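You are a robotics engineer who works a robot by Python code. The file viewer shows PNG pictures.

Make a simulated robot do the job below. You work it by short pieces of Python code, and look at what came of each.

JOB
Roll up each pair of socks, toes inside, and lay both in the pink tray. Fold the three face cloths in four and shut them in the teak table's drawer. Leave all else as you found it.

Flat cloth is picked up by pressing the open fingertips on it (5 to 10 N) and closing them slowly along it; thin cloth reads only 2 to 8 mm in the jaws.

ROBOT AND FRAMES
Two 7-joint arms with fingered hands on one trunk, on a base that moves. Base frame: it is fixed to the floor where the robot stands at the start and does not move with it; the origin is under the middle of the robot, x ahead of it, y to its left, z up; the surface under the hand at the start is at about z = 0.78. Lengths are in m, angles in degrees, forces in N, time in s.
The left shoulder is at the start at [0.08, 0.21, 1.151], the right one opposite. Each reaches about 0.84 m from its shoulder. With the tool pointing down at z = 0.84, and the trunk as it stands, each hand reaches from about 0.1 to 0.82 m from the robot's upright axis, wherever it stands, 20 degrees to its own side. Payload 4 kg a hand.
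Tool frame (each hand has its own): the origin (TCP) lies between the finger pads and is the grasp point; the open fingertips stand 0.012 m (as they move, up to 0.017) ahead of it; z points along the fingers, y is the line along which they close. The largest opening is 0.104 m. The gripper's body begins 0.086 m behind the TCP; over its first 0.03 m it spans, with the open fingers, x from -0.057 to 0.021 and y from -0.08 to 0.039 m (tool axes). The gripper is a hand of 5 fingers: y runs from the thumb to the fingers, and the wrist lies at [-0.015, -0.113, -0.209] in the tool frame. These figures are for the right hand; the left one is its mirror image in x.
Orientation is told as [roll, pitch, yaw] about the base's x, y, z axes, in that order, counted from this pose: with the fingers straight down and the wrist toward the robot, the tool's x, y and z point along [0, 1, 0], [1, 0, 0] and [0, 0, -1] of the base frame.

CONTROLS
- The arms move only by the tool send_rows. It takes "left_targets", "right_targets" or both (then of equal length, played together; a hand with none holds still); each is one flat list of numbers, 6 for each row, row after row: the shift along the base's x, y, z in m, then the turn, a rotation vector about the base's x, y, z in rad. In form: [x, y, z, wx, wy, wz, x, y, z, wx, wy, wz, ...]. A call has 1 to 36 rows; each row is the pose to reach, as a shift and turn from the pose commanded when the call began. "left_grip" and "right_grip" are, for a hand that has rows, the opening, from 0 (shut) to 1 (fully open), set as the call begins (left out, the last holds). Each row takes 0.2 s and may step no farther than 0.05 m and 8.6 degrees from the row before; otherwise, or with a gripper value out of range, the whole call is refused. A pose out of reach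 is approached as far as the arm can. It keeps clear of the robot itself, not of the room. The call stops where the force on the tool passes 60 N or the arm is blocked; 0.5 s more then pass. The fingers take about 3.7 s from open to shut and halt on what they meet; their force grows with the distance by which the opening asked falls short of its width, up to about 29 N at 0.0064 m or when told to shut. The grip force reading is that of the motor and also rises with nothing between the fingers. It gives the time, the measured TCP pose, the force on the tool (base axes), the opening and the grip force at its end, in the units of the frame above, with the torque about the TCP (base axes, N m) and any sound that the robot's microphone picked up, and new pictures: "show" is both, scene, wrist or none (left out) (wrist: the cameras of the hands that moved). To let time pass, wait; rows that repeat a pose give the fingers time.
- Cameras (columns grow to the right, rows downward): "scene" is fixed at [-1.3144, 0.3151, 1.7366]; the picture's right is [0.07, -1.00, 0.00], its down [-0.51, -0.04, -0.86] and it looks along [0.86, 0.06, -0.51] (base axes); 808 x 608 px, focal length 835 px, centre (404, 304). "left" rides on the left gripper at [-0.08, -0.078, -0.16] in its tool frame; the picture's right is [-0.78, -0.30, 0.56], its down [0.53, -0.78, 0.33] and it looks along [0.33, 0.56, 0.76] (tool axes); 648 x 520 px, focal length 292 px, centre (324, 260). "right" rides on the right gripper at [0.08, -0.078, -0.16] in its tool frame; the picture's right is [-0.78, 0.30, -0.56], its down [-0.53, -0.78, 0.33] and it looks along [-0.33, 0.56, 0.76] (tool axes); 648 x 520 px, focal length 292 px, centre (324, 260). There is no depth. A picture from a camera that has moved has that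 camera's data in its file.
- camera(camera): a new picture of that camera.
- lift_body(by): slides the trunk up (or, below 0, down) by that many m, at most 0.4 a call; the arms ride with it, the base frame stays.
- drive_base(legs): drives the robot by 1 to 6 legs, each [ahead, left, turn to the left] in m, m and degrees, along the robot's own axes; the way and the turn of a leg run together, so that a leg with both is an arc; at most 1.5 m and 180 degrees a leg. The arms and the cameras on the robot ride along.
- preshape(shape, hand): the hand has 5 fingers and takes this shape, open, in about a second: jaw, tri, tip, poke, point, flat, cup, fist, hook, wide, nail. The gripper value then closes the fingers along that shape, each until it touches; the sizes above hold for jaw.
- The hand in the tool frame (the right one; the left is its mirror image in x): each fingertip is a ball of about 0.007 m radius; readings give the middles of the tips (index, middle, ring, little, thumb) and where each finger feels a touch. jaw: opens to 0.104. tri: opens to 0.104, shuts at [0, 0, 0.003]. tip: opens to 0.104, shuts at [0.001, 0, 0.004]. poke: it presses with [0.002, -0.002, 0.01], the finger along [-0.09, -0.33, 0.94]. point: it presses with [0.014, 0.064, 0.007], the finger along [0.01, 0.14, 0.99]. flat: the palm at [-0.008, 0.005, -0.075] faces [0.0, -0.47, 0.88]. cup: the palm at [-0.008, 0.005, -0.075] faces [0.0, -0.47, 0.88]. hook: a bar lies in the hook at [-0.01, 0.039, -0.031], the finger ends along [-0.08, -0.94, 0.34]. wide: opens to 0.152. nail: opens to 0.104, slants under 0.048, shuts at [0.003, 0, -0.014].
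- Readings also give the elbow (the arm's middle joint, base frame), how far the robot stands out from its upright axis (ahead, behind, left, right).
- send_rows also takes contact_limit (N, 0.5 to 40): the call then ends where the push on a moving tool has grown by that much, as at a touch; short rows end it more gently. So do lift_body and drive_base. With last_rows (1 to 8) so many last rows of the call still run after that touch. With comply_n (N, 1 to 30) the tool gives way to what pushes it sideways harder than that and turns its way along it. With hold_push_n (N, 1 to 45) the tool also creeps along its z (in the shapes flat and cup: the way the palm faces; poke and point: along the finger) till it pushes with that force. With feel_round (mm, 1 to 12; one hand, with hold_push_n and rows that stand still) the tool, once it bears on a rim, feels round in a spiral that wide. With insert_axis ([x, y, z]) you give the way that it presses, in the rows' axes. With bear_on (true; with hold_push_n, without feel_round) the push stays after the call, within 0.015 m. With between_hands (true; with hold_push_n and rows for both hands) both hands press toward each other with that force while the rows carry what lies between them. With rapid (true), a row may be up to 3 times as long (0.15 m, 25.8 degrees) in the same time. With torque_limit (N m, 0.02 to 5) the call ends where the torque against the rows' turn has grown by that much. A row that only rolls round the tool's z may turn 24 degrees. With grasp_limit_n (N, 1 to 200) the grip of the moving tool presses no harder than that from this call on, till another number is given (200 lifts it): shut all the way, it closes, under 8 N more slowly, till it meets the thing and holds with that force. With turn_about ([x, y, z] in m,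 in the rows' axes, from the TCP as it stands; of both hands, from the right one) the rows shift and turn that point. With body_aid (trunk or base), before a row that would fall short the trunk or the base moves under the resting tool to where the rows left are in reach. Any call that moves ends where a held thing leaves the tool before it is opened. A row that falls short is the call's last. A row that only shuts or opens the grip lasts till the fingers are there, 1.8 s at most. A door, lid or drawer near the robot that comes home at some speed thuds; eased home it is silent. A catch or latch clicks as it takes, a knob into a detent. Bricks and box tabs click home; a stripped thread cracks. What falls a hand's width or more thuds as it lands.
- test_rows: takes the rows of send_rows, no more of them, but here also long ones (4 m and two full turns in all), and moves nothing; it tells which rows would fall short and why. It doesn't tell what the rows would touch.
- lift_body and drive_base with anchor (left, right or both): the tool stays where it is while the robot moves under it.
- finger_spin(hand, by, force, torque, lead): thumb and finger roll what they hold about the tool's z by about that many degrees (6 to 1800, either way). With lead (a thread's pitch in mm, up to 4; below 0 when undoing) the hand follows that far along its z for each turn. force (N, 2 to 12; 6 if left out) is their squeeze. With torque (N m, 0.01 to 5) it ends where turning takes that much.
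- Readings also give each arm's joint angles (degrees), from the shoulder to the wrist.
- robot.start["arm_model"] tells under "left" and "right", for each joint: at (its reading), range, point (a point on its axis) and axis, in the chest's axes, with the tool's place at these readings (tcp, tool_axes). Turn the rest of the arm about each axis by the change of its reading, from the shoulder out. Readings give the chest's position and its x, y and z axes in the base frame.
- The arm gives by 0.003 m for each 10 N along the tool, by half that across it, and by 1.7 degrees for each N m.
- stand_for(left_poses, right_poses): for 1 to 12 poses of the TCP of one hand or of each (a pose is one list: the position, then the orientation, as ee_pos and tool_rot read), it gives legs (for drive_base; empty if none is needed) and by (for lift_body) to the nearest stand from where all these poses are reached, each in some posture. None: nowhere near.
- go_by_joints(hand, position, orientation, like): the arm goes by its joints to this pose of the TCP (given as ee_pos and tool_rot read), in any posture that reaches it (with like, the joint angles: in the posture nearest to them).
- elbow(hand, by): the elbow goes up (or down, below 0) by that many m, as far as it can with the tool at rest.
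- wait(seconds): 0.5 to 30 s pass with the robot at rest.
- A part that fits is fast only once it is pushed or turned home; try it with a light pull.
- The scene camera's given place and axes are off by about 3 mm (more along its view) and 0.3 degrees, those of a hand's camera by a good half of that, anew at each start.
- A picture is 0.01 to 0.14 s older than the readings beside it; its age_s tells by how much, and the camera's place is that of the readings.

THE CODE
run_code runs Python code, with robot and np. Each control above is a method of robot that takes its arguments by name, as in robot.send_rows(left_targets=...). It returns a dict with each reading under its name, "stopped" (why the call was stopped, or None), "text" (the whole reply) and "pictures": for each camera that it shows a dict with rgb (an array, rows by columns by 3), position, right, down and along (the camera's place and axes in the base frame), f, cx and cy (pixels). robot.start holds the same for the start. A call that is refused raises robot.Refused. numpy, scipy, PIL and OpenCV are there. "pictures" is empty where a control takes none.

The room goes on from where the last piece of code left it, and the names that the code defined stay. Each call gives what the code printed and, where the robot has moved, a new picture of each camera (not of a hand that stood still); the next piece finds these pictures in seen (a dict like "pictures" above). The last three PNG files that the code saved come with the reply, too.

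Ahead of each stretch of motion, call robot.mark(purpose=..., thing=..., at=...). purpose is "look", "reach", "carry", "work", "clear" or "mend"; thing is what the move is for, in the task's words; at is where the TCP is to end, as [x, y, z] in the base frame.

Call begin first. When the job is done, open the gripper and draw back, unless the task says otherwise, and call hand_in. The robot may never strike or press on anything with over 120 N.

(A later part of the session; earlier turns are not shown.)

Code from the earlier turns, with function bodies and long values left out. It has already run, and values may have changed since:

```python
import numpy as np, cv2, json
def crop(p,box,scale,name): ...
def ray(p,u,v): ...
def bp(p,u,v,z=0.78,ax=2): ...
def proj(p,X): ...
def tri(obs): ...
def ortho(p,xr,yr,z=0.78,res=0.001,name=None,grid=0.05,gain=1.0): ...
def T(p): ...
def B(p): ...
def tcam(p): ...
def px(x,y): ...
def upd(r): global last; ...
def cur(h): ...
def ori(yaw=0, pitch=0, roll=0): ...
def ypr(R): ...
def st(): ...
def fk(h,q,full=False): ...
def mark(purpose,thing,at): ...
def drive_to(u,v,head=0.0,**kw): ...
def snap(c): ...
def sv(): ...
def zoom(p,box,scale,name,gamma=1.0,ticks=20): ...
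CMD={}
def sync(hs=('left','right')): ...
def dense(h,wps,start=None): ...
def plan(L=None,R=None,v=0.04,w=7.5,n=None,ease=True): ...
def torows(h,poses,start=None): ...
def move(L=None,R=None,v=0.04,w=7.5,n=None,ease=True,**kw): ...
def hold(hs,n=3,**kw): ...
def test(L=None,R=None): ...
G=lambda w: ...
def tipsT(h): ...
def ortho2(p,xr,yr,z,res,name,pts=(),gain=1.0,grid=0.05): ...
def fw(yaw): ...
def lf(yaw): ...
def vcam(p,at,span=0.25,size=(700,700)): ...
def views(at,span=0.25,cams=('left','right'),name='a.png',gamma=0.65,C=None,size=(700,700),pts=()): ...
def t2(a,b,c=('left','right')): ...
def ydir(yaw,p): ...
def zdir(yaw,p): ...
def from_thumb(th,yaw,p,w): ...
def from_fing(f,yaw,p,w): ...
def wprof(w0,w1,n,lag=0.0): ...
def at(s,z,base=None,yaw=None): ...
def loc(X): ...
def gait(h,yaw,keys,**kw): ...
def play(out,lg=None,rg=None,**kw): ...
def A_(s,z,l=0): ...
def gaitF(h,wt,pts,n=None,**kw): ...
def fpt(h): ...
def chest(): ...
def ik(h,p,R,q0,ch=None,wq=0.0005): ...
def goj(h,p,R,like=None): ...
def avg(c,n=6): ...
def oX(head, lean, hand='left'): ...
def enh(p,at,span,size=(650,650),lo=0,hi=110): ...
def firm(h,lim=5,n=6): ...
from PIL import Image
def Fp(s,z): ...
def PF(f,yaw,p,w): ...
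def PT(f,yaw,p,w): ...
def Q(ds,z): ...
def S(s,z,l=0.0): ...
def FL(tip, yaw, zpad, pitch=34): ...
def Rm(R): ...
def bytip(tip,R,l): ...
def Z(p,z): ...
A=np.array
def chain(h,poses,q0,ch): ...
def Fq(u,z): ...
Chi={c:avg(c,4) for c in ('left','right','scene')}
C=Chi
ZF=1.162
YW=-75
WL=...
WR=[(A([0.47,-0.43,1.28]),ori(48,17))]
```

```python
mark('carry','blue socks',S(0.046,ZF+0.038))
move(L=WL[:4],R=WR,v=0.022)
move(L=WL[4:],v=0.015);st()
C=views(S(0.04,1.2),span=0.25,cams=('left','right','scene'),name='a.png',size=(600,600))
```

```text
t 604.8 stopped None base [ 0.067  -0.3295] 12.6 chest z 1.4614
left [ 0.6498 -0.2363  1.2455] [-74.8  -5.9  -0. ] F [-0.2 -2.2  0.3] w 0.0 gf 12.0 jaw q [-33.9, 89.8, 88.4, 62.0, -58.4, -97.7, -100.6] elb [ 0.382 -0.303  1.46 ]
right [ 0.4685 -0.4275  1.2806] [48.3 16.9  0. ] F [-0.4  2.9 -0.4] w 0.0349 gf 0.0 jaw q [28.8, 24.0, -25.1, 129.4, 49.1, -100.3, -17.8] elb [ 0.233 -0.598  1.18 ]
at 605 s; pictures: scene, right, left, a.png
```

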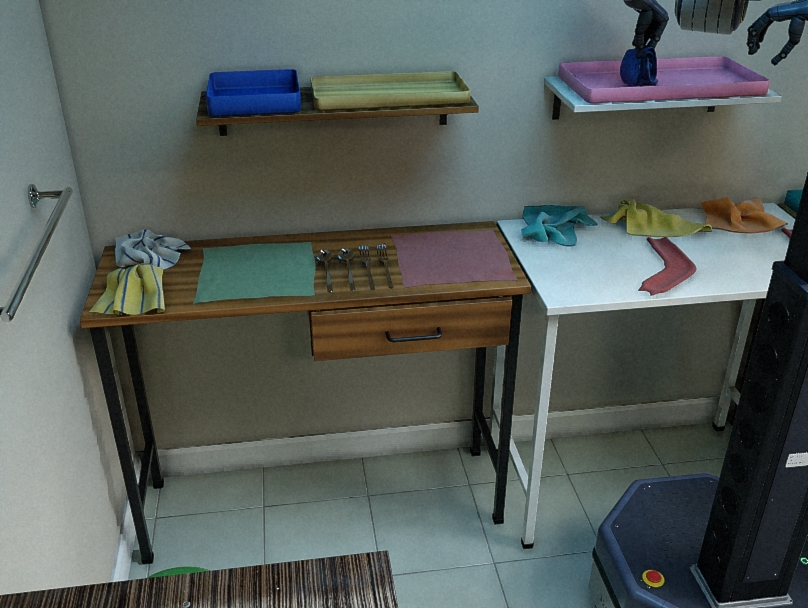

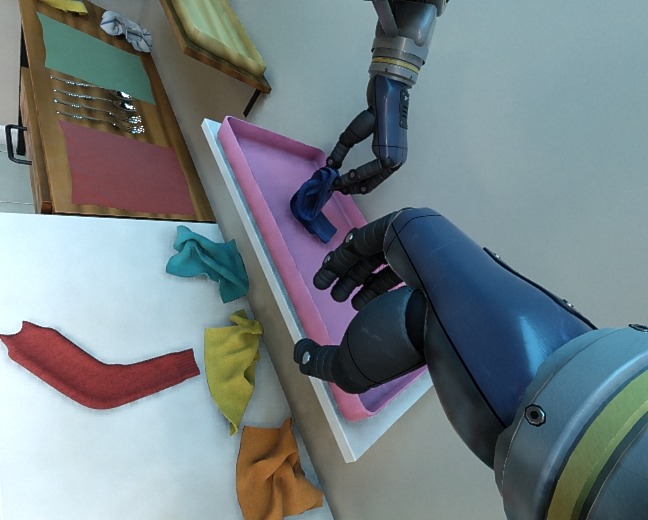

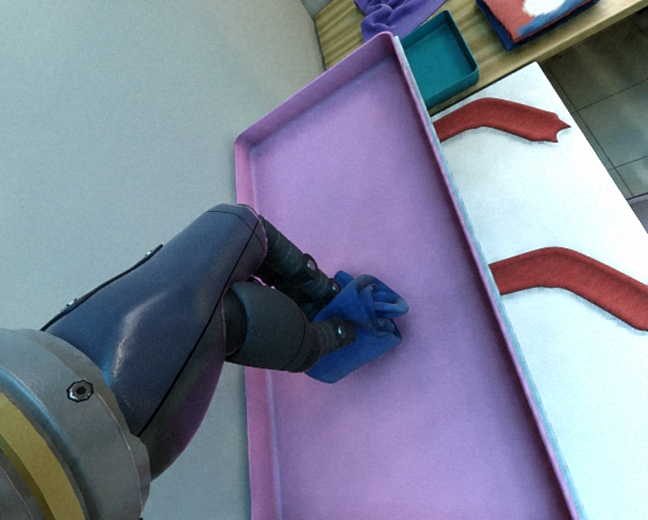

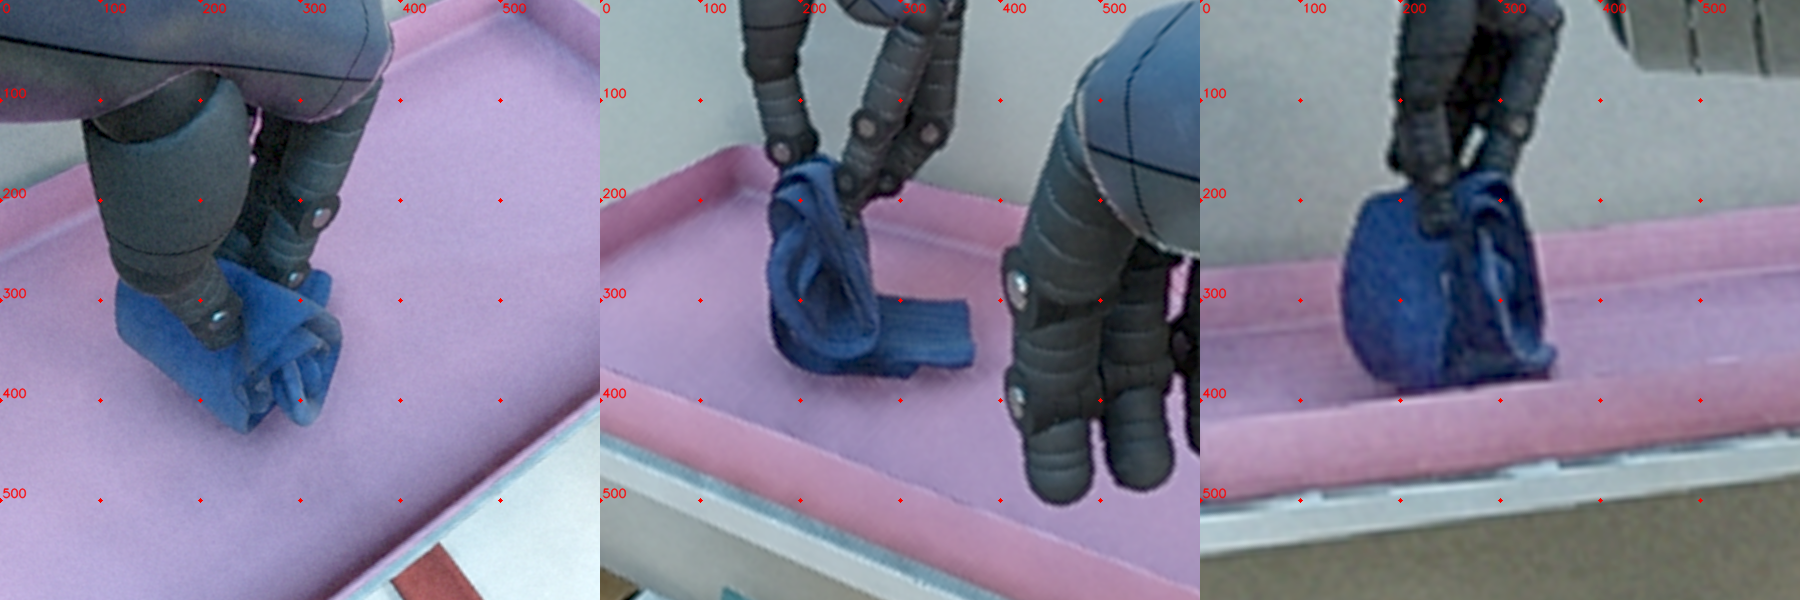

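```python
mark('work','blue socks',S(0.044,ZF+0.037))
W=[(S(-0.002,ZF+0.066),ori(YW,-14)),(S(-0.002,ZF+0.055),ori(YW,-25)),(S(0.018,ZF+0.048),ori(YW,-39)),(S(0.044,ZF+0.038),ori(YW,-49))]
test(L=W)
move(L=W,v=0.01,w=6);st()
C=views(S(0.04,1.19),span=0.22,cams=('left','right','scene'),name='a.png',size=(600,600))
```

```text
every row is in reach
left fingertips at the last pose, as now bent (base frame): [[0.692, -0.121, 1.192], [0.709, -0.112, 1.195], [0.724, -0.105, 1.2], [0.742, -0.106, 1.207], [0.691, -0.109, 1.207]]
t 607.8 stopped None base [ 0.067  -0.3295] 12.6 chest z 1.4601
left [ 0.6583 -0.2653  1.2007] [-74.6 -48.9   0.3] F [ 1.9  0.1 -1.4] w 0.0 gf 12.2 jaw q [-28.9, 84.3, 71.4, 14.2, -80.9, -94.7, -59.8] elb [ 0.395 -0.279  1.424]
right [ 0.4684 -0.4278  1.2806] [48.3 16.9  0. ] F [-0.4  2.8 -0.2] w 0.0349 gf 0.0 jaw q [28.8, 24.3, -25.1, 129.4, 49.2, -100.5, -17.4] elb [ 0.234 -0.598  1.179]
at 608 s; pictures: scene, left, a.png
```

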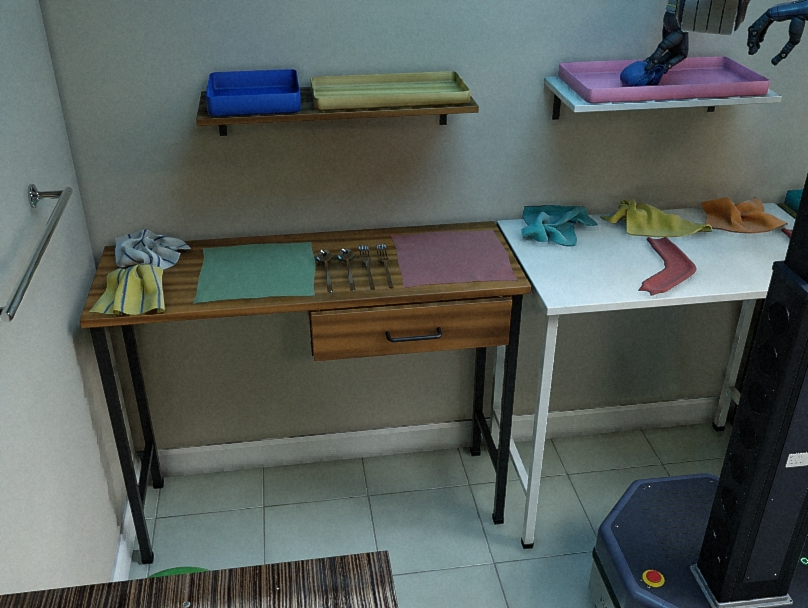

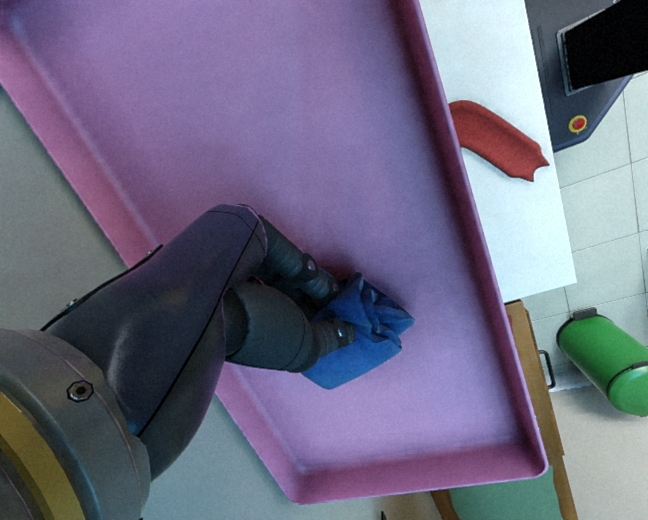

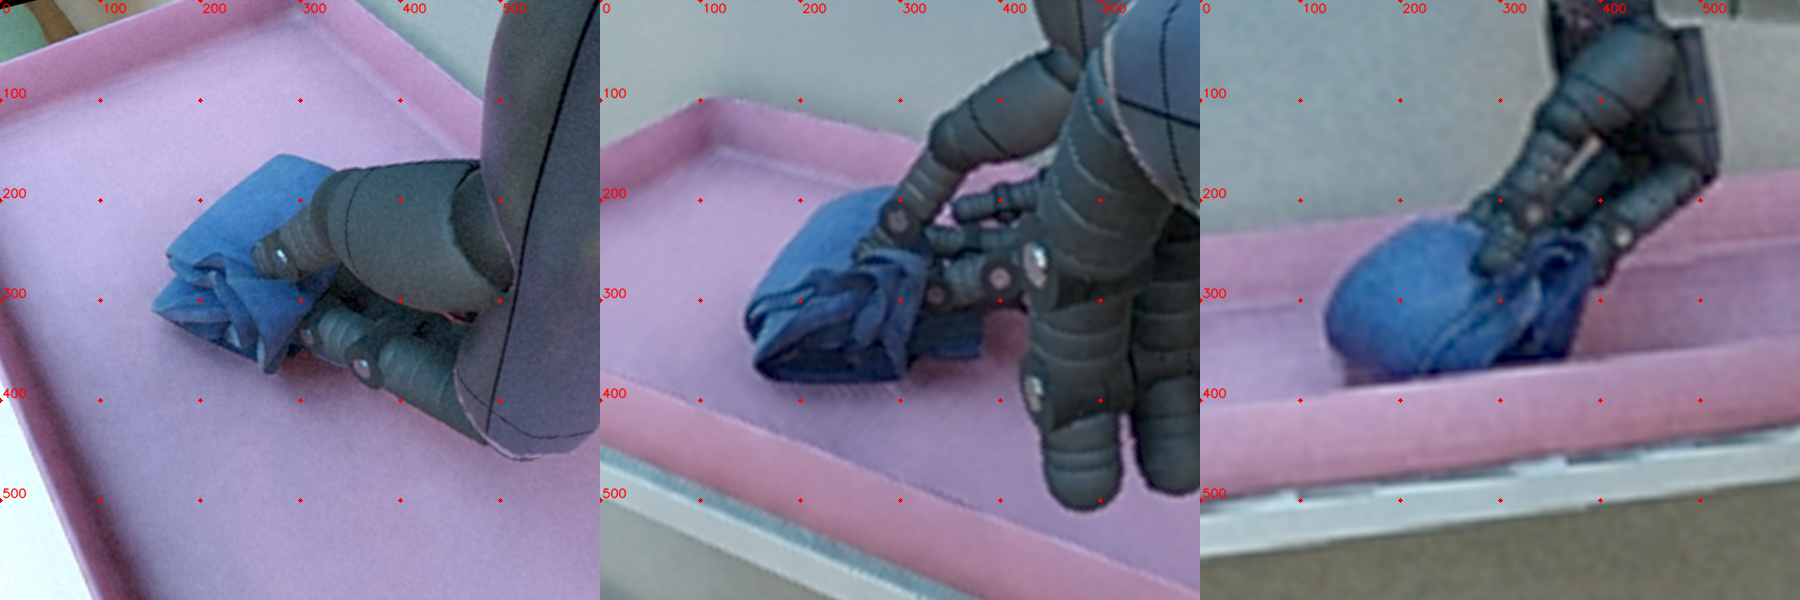

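```python
p,R=CMD['left'];th=p-0.011*ydir(YW,-49)+0.003*zdir(YW,-49);print(th)
def Th(ds,dz): return Z(th+ds*fw(YW),ZF+dz)
gait('left',YW,[(0.045,[(Th(0.002,0.046),-33),(Th(0.004,0.044),-14),(Th(0.006,0.038),4),(Th(0.008,0.031),16)])]);st();print(tipsT('left'))
C=views(S(0.04,1.18),span=0.2,cams=('left','right','scene'),name='a.png',size=(600,600))
```

```text
[ 0.6569 -0.2583  1.2063]
t 611.3 stopped None base [ 0.067  -0.3295] 12.6 chest z 1.4595
left [ 0.6647 -0.2903  1.2048] [-74.9  16.    0. ] F [-0.4 -1.4 -0.2] w 0.0435 gf 0.0 jaw q [-31.1, 86.2, 102.7, 61.4, -42.1, -94.1, -109.7] elb [ 0.391 -0.291  1.444]
right [ 0.4689 -0.4278  1.2808] [48.3 16.9 -0.1] F [-0.9  2.5 -0.4] w 0.0349 gf 0.1 jaw q [28.8, 24.6, -25.0, 129.3, 49.4, -100.6, -17.4] elb [ 0.235 -0.599  1.179]
[[ 0.6662 -0.32    1.2089]
 [ 0.6828 -0.3163  1.2092]
 [ 0.6982 -0.3104  1.2137]
 [ 0.7131 -0.3056  1.2253]
 [ 0.6572 -0.2628  1.1938]]
at 611 s; pictures: scene, left, a.png
```

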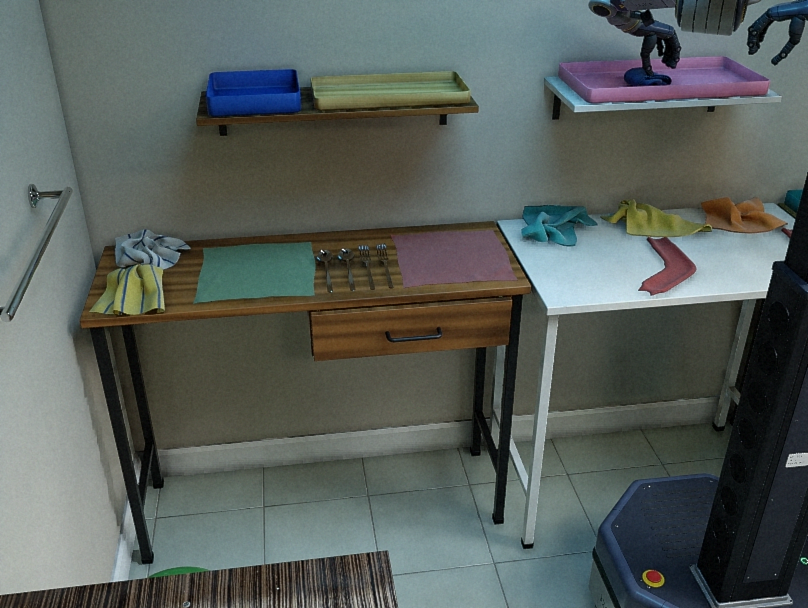

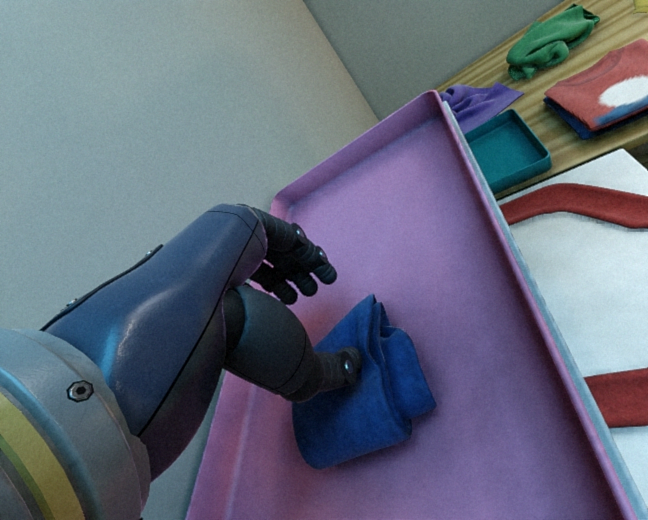

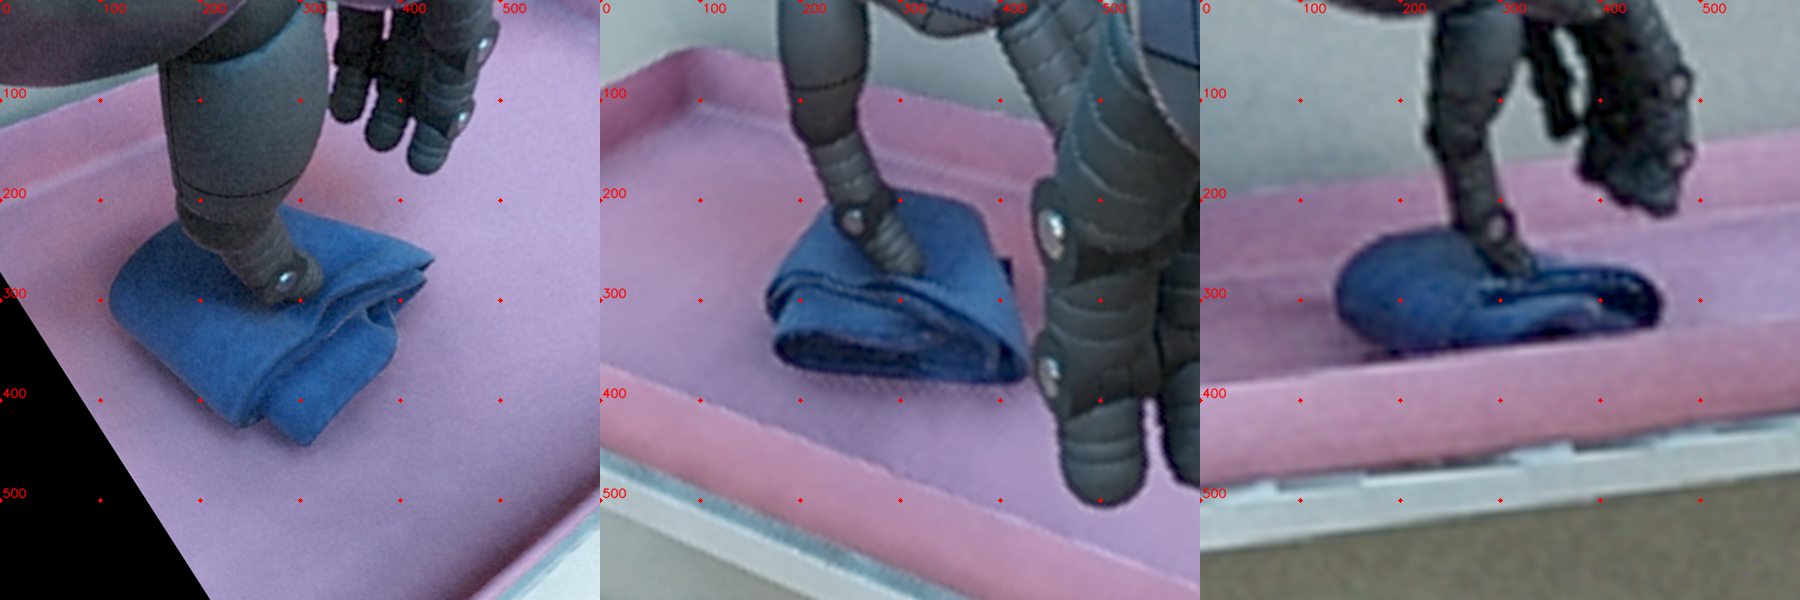

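```python
p,R=CMD['left']
mark('clear','blue socks',p+A([0,0,0.05]))
move(L=[(p+A([0,0,0.02]),R),(p+A([0,0,0.05]),R)],v=0.012);st()
C=views(S(0.04,1.18),span=0.2,cams=('left','right','scene'),name='a.png',size=(600,600))
ortho2(C['left'],(0.56,0.78),(-0.37,-0.15),1.18,0.0004,'b.png',gain=1.5,grid=0.02);
```

```text
t 613.2 stopped None base [ 0.067  -0.3295] 12.6 chest z 1.4624
left [ 0.665  -0.2908  1.2541] [-74.9  16.    0. ] F [ 0.3 -2.1 -2.6] w 0.0441 gf 0.0 jaw q [-32.0, 90.9, 99.8, 63.2, -44.3, -97.3, -106.4] elb [ 0.388 -0.294  1.471]
right [ 0.469  -0.4279  1.2807] [48.3 16.9  0. ] F [-1.1  2.4 -0.3] w 0.0349 gf 0.1 jaw q [28.9, 23.8, -25.1, 129.3, 49.1, -100.2, -18.0] elb [ 0.232 -0.598  1.181]
at 613 s; pictures: scene, left, a.png, b.png
```

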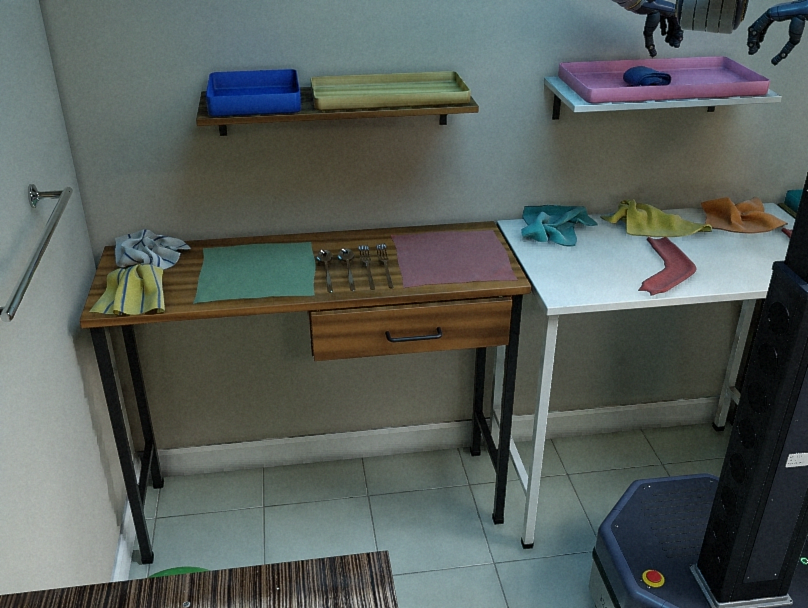

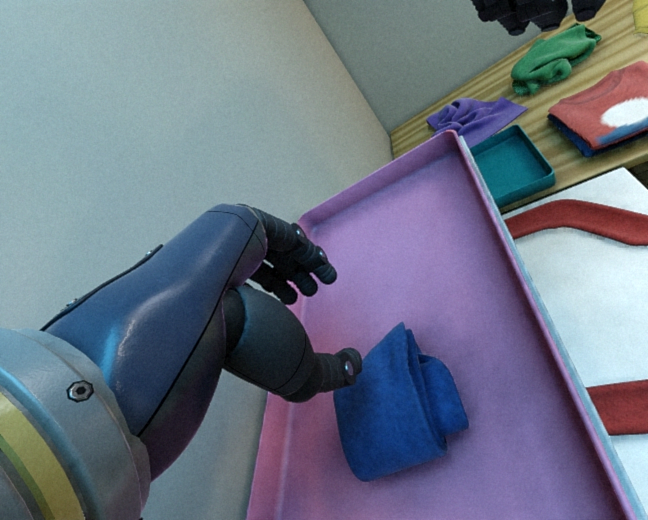

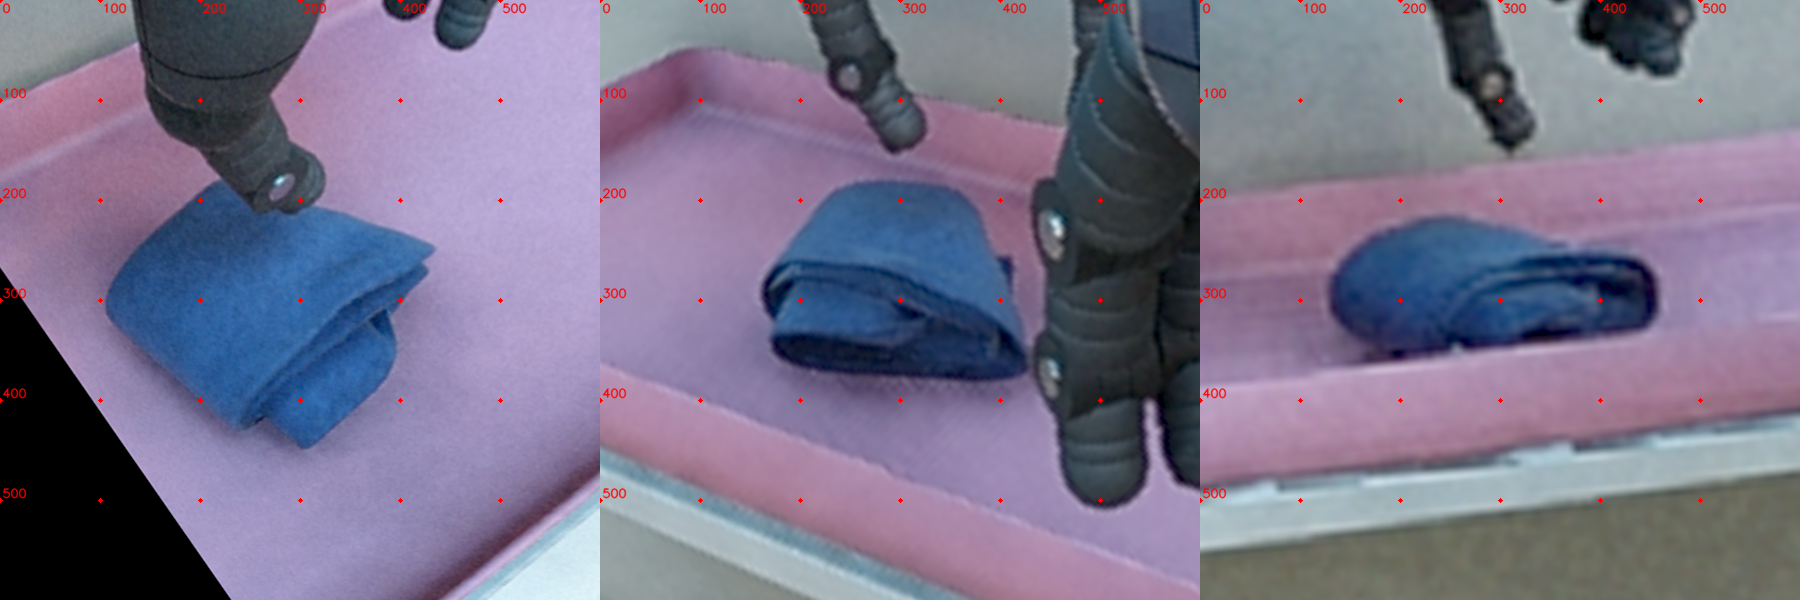

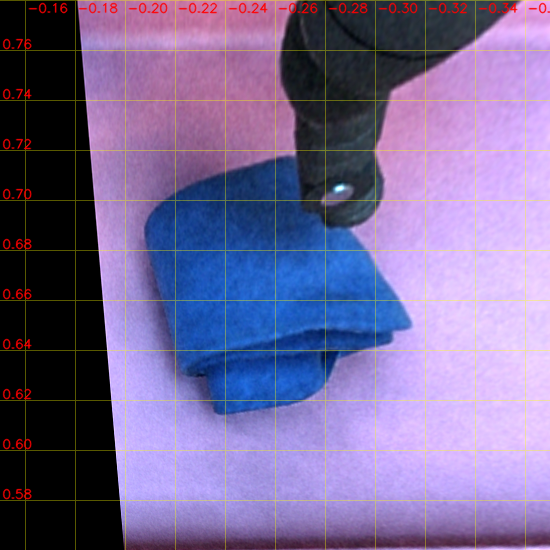

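```python
C2={'a':Chi['left'],'b':avg('left',4),'r':avg('right',4)}
views([0.52,-0.80,0.8],span=0.45,cams=('a','b'),name='a.png',C=C2)
ortho2(Chi['right'],(0.30,0.66),(-0.42,-0.12),0.783,0.0005,'b.png',grid=0.02);
ortho2(C2['b'],(0.30,0.66),(-0.80,-0.5),0.783,0.0005,'c.png',grid=0.02);
```

```text
at 613 s; pictures: a.png, b.png, c.png
```

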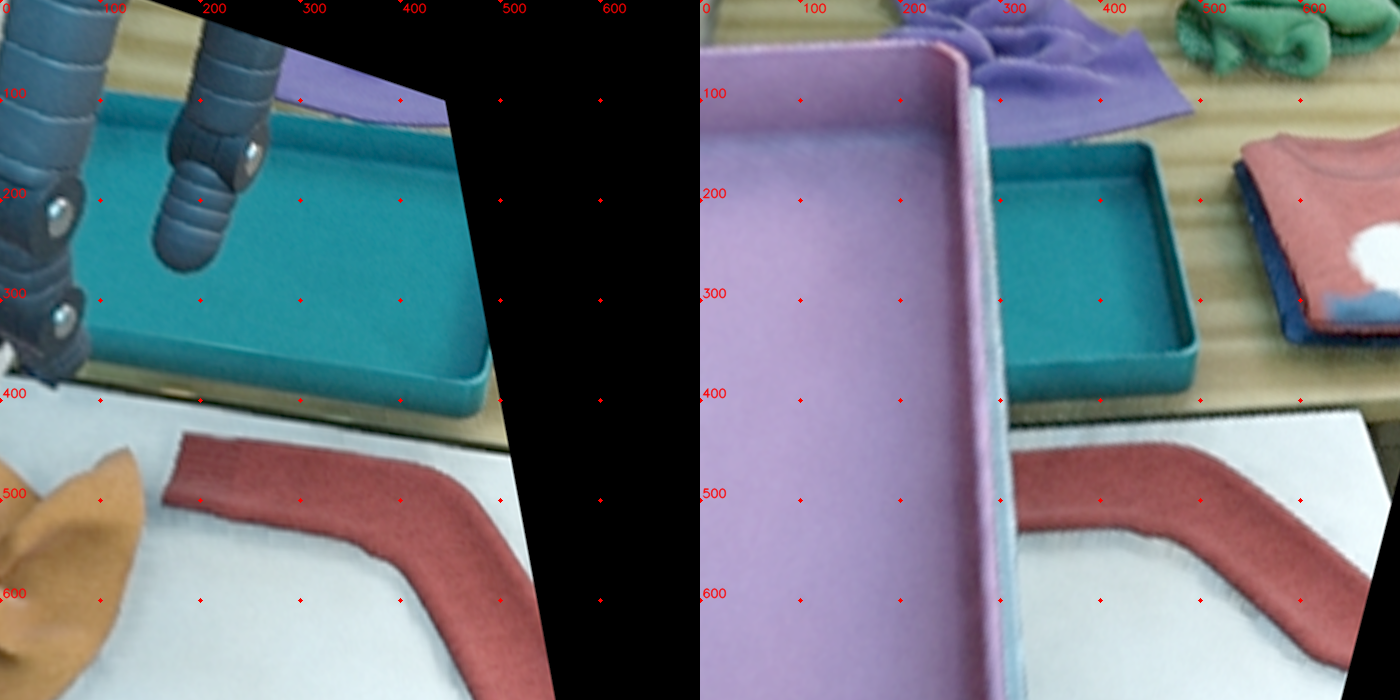

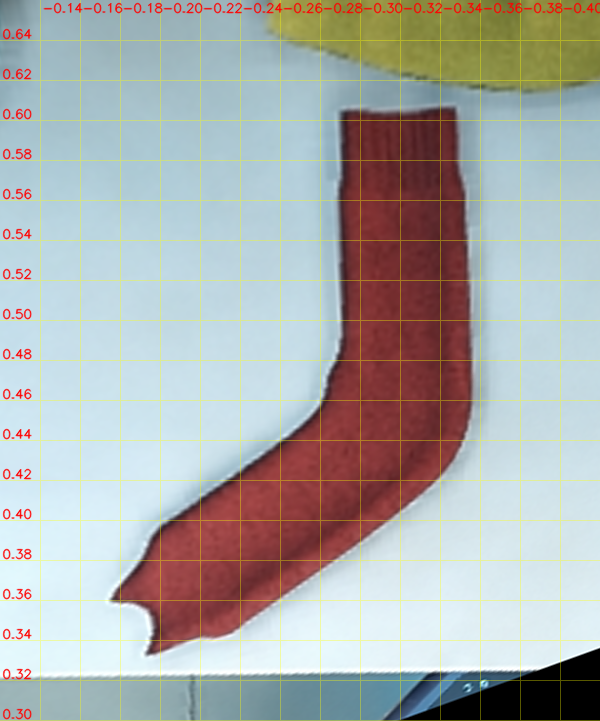

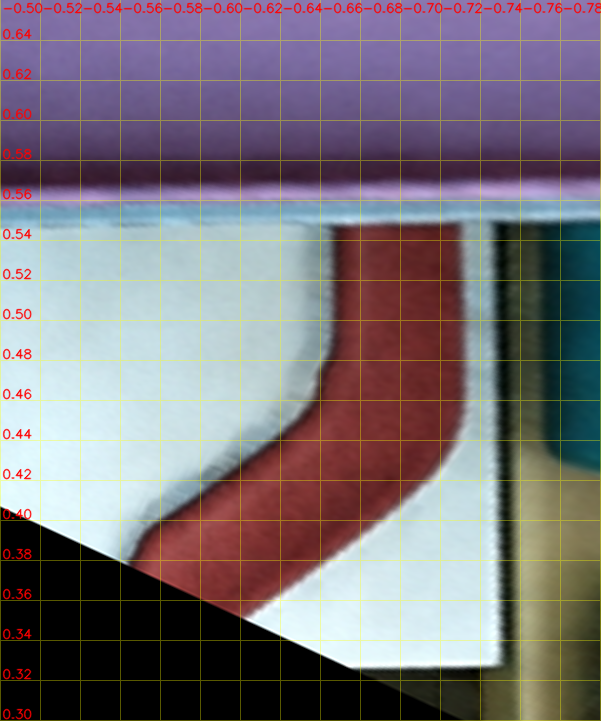

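```python
WL=[(A([0.60,-0.28,1.29]),ori(-50,10)),(A([0.52,-0.28,1.285]),ori(-10,4)),(A([0.47,-0.31,1.24]),ori(35,0))]
WR=[(A([0.53,-0.50,1.27]),ori(90,0,-18))]
test(L=WL,R=WR*3)
mark('reach','red socks',[0.385,-0.615,0.7945])
move(L=WL,R=WR,v=0.03,lg=G(0.09),rg=G(0.088));st()
```

```text
every row is in reach
left fingertips at the last pose, as now bent (base frame): [[0.547, -0.182, 1.236], [0.536, -0.17, 1.236], [0.524, -0.159, 1.24], [0.513, -0.147, 1.252], [0.502, -0.222, 1.237]]
right fingertips at the last pose, as now bent (base frame): [[0.613, -0.349, 1.265], [0.629, -0.346, 1.27], [0.643, -0.342, 1.279], [0.652, -0.338, 1.295], [0.629, -0.398, 1.267]]
t 619.0 stopped None base [ 0.067  -0.3295] 12.6 chest z 1.4611
left [ 0.4688 -0.3071  1.2402] [35.2 -0.  -0.1] F [ 0.3 -0.5 -1.1] w 0.0903 gf 0.0 jaw q [-90.1, 51.5, 57.6, 106.9, -77.9, -95.5, 33.1] elb [ 0.126 -0.347  1.266]
right [ 0.5284 -0.4975  1.2706] [ 90.1  -0.  -18. ] F [ 0.7  3.5 -0.1] w 0.0888 gf 0.1 jaw q [43.9, 49.4, -42.1, 103.8, 73.9, -102.0, -59.6] elb [ 0.292 -0.7    1.255]
at 619 s; pictures: scene, right, left
```

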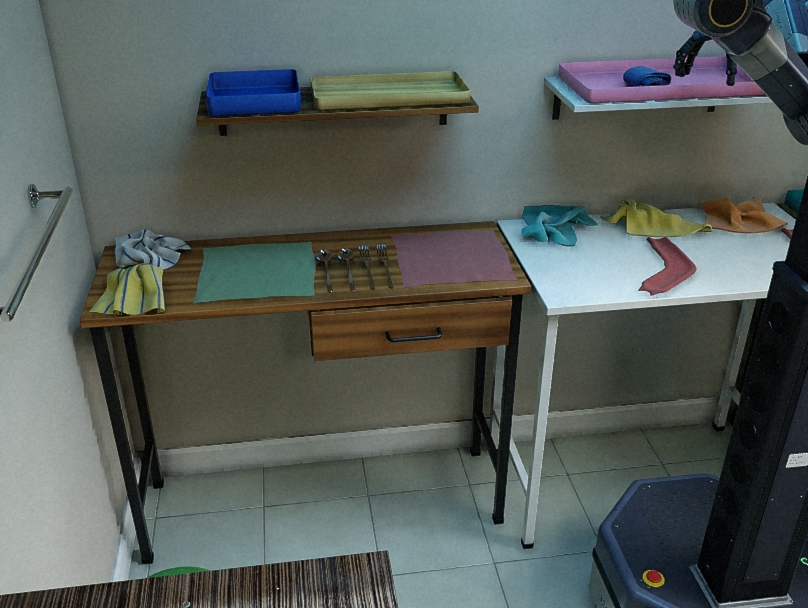

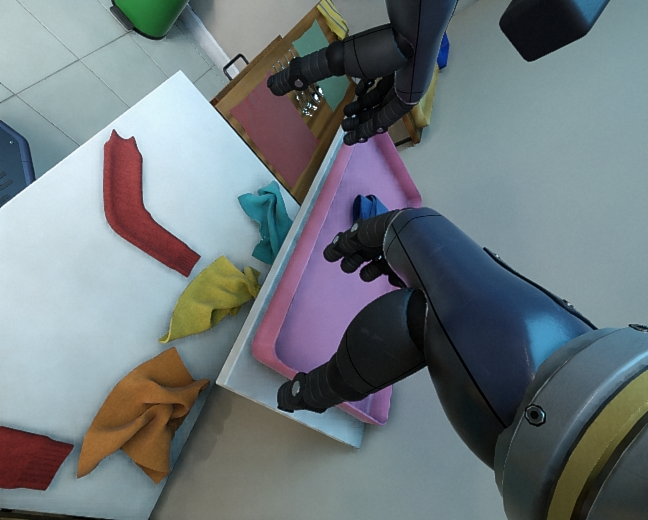

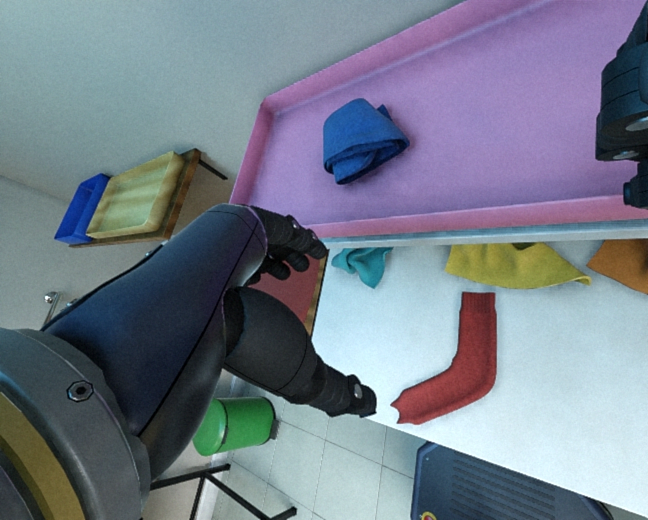

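```python
r=drive_to(-0.03,-0.58);sync()
print(r['stopped'])
if not r['stopped']:
    upd(robot.lift_body(by=-0.26));sync()
st()
C={c:avg(c,3) for c in ('left','right')}
a=ortho2(C['left'],(0.30,0.66),(-0.78,-0.50),0.785,0.0005,None,grid=0.02);b=ortho2(C['right'],(0.30,0.66),(-0.78,-0.50),0.785,0.0005,None,grid=0.02)
Image.fromarray(np.hstack([a,b])).save('a.png')
```

```text
None
t 625.3 stopped None base [-0.0311 -0.5762] 11.7 chest z 1.2016
left [ 0.37   -0.5587  0.9816] [34.5  0.1  0. ] F [ 0.1 -2.3 -2.1] w 0.0903 gf 0.0 jaw q [-90.0, 51.6, 57.4, 106.8, -78.1, -95.7, 33.1] elb [ 0.028 -0.595  1.007]
right [ 0.428  -0.7498  1.0119] [ 89.5  -0.  -18. ] F [0.  3.5 2.8] w 0.0888 gf 0.1 jaw q [43.8, 49.5, -41.9, 103.7, 73.9, -102.1, -59.7] elb [ 0.191 -0.949  0.996]
at 625 s; pictures: scene, right, left, a.png
```

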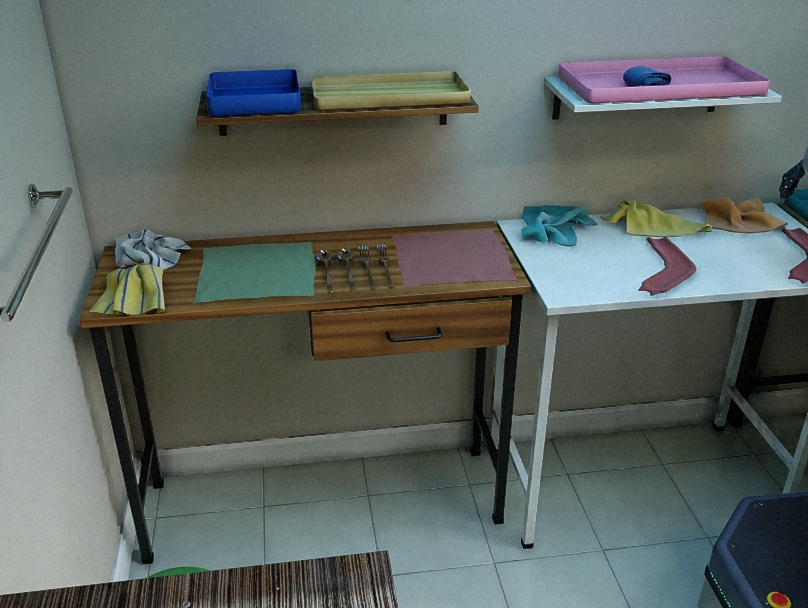

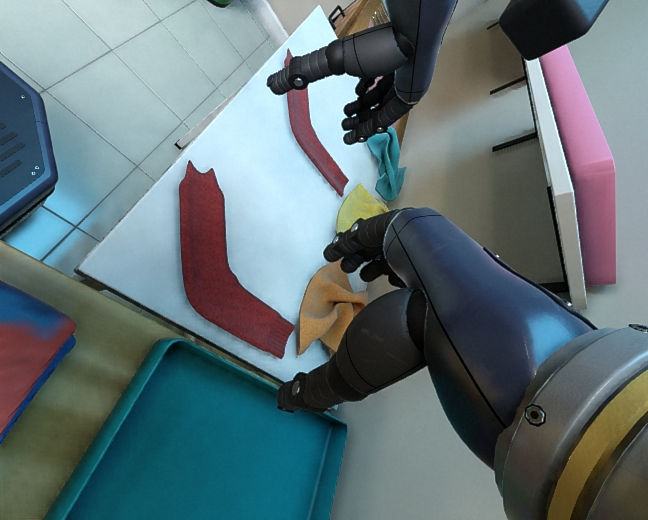

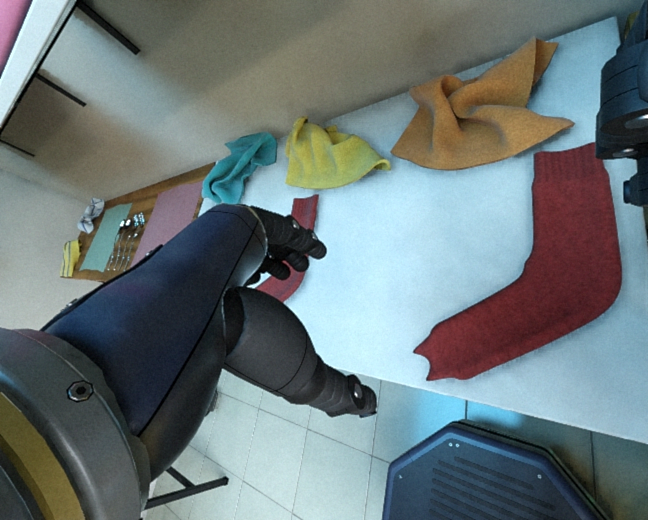

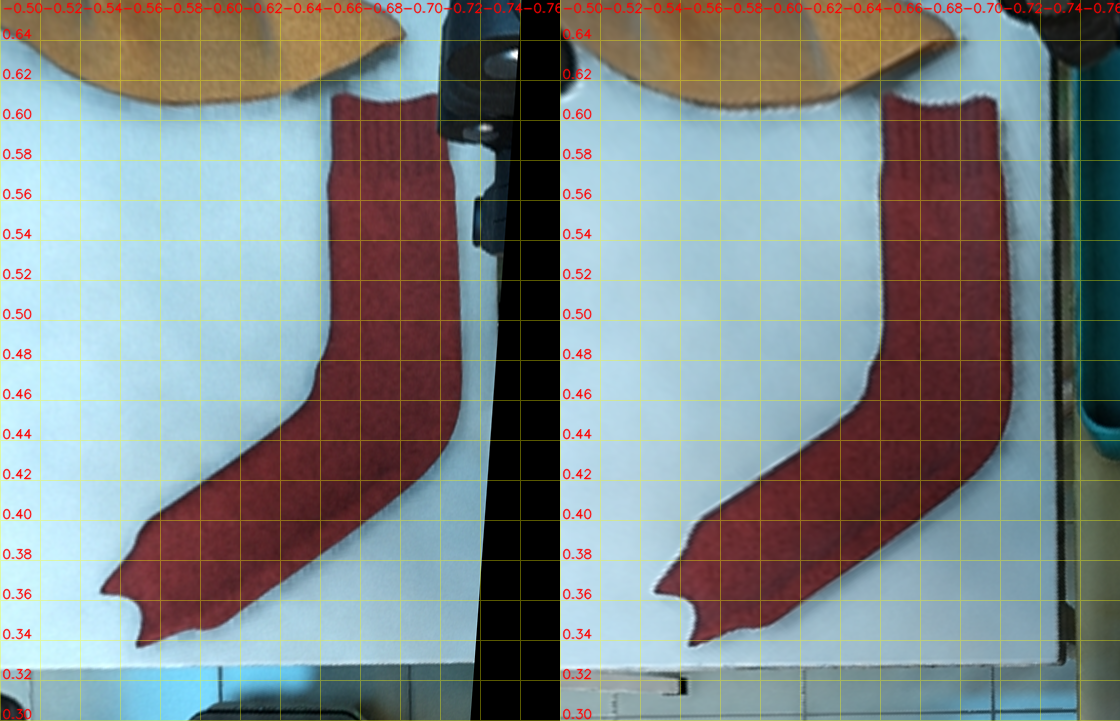

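```python
gL=A([0.386,-0.608,0.7945]);gR=A([0.553,-0.692,0.7945]);oL=ori(35);oR=ori(90,0,-18)
WL=[(A([0.38,-0.59,0.90]),oL),(Z(gL,0.83),oL),(gL,oL)]
WR=[(A([0.49,-0.71,0.905]),oR),(Z(gR,0.83)-A([0.004,0,0]),oR),(gR,oR)]
test(L=WL,R=WR)
mark('reach','red socks',gL)
move(L=WL,R=WR,v=0.025);st()
C={c:snap(c) for c in ('left','right')}
Image.fromarray(np.hstack([C['left']['rgb'],C['right']['rgb']])).save('a.png')
```

```text
every row is in reach
left fingertips at the last pose, as now bent (base frame): [[0.547, -0.478, 0.789], [0.535, -0.466, 0.789], [0.523, -0.455, 0.793], [0.511, -0.444, 0.809], [0.472, -0.551, 0.79]]
right fingertips at the last pose, as now bent (base frame): [[0.673, -0.509, 0.788], [0.689, -0.505, 0.793], [0.703, -0.502, 0.802], [0.713, -0.5, 0.822], [0.7, -0.608, 0.79]]
  > right_touch: [[0.0098, 0.0554, 0.0107], -, -, -, -]
t 628.5 stopped None base [-0.0311 -0.5762] 11.7 chest z 1.2014
left [ 0.3862 -0.6085  0.7933] [35.  -0.2 -0.3] F [ 0.3 -1.8 -0.4] w 0.0903 gf 0.1 jaw q [-94.7, 35.9, 68.6, 82.8, -65.8, -78.6, 63.5] elb [ 0.014 -0.534  0.954]
right [ 0.5526 -0.6914  0.7931] [ 90.  -0. -18.] F [-0.7  3.9  1.9] w 0.0888 gf 0.0 jaw q [25.8, 43.2, -48.7, 59.9, 65.1, -68.3, -88.2] elb [ 0.212 -0.887  0.974]
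at 629 s; pictures: scene, right, left, a.png
```

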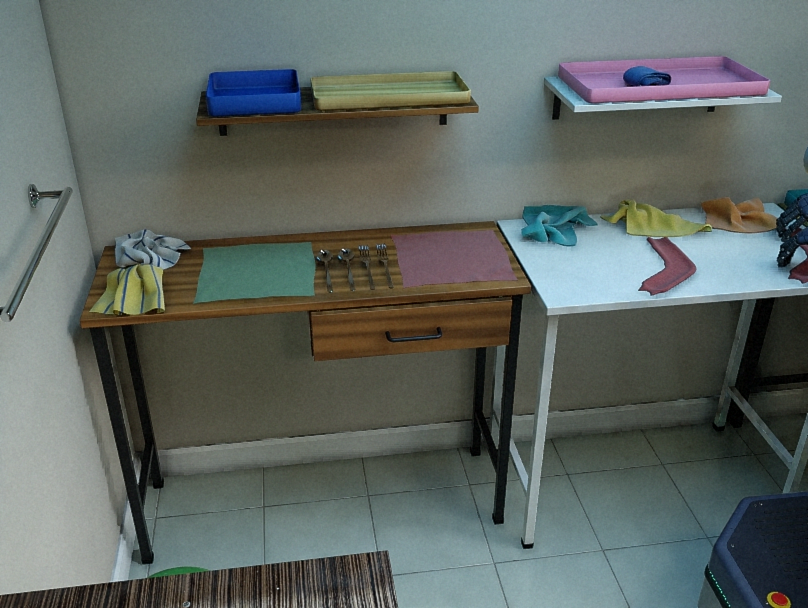

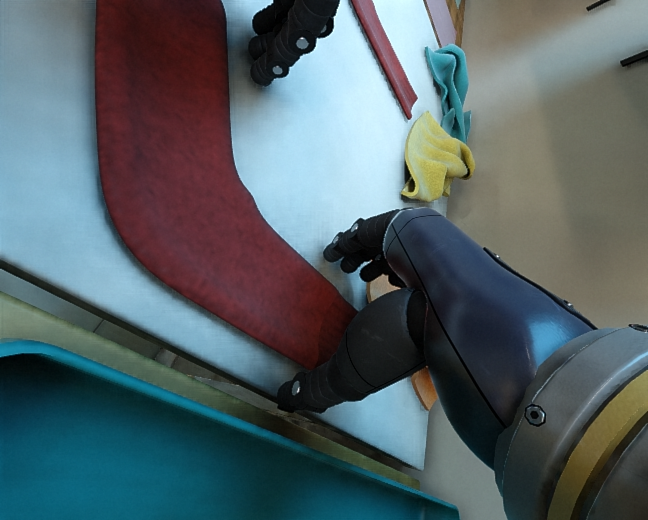

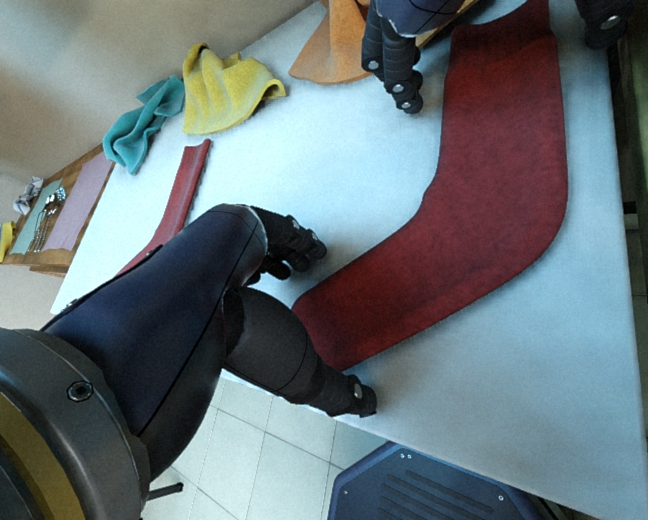

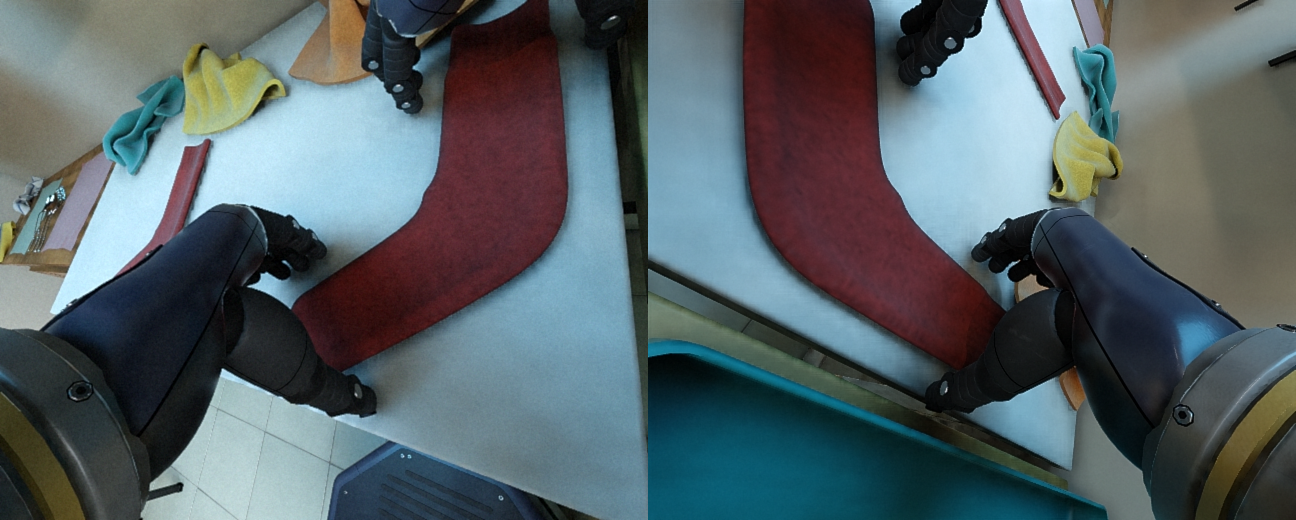

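```python
play({'left':[(gL+A([0,0,0.001]),oL)]*17,'right':[(gR+A([0,0,0.002]),oR)]*17},lg=0,rg=0,grasp_limit_n=8);firm('left',3);firm('right',3);st()
mark('carry','red socks',[0.382,-0.236,0.807])
move(L=[(Z(gL,0.87),oL)],R=[(Z(gR,0.87),oR)],v=0.018);st()
C={c:snap(c) for c in ('left','right')}
```

```text
left grip 7.5 0.0 [[-0.0055, 0.0038, 0.0051], [0.0107, 0.0009, 0.0046], [0.028, -0.0008, 0.0015], [0.0432, 0.0009, -0.0124], [0.0001, -0.0112, 0.0041]]
right grip 7.5 0.0 [[0.0058, 0.0028, 0.0046], [-0.0108, 0.002, 0.0041], [-0.0266, -0.001, -0.0002], [-0.0423, 0.0434, -0.0127], [-0.0003, -0.0117, 0.0023]]
t 632.4 stopped None base [-0.0311 -0.5762] 11.6 chest z 1.2014
left [ 0.3862 -0.6083  0.7945] [35.  -0.2 -0.3] F [-0.  -2.5  0.9] w 0.0 gf 7.5 jaw q [-94.7, 35.9, 68.6, 82.9, -65.8, -78.7, 63.4] elb [ 0.013 -0.535  0.954]
right [ 0.5525 -0.6915  0.7951] [ 90.  -0. -18.] F [-0.9  4.1  1.1] w 0.0 gf 7.5 jaw q [25.8, 43.3, -48.6, 60.1, 65.0, -68.5, -87.9] elb [ 0.212 -0.887  0.974]
t 634.2 stopped None base [-0.0311 -0.5762] 11.7 chest z 1.201
left [ 0.3863 -0.608   0.869 ] [35.  -0.2 -0.2] F [ 0.5 -0.6 -2. ] w 0.0 gf 7.8 jaw q [-92.9, 42.7, 64.4, 90.6, -70.1, -85.9, 53.9] elb [ 0.018 -0.563  0.975]
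right [ 0.5524 -0.6919  0.8688] [ 89.9  -0.  -18. ] F [-1.3  2.9 -1.2] w 0.0 gf 8.5 jaw q [26.7, 48.0, -46.8, 68.4, 64.9, -76.7, -79.3] elb [ 0.227 -0.898  0.99 ]
at 635 s; pictures: scene, right, left
```

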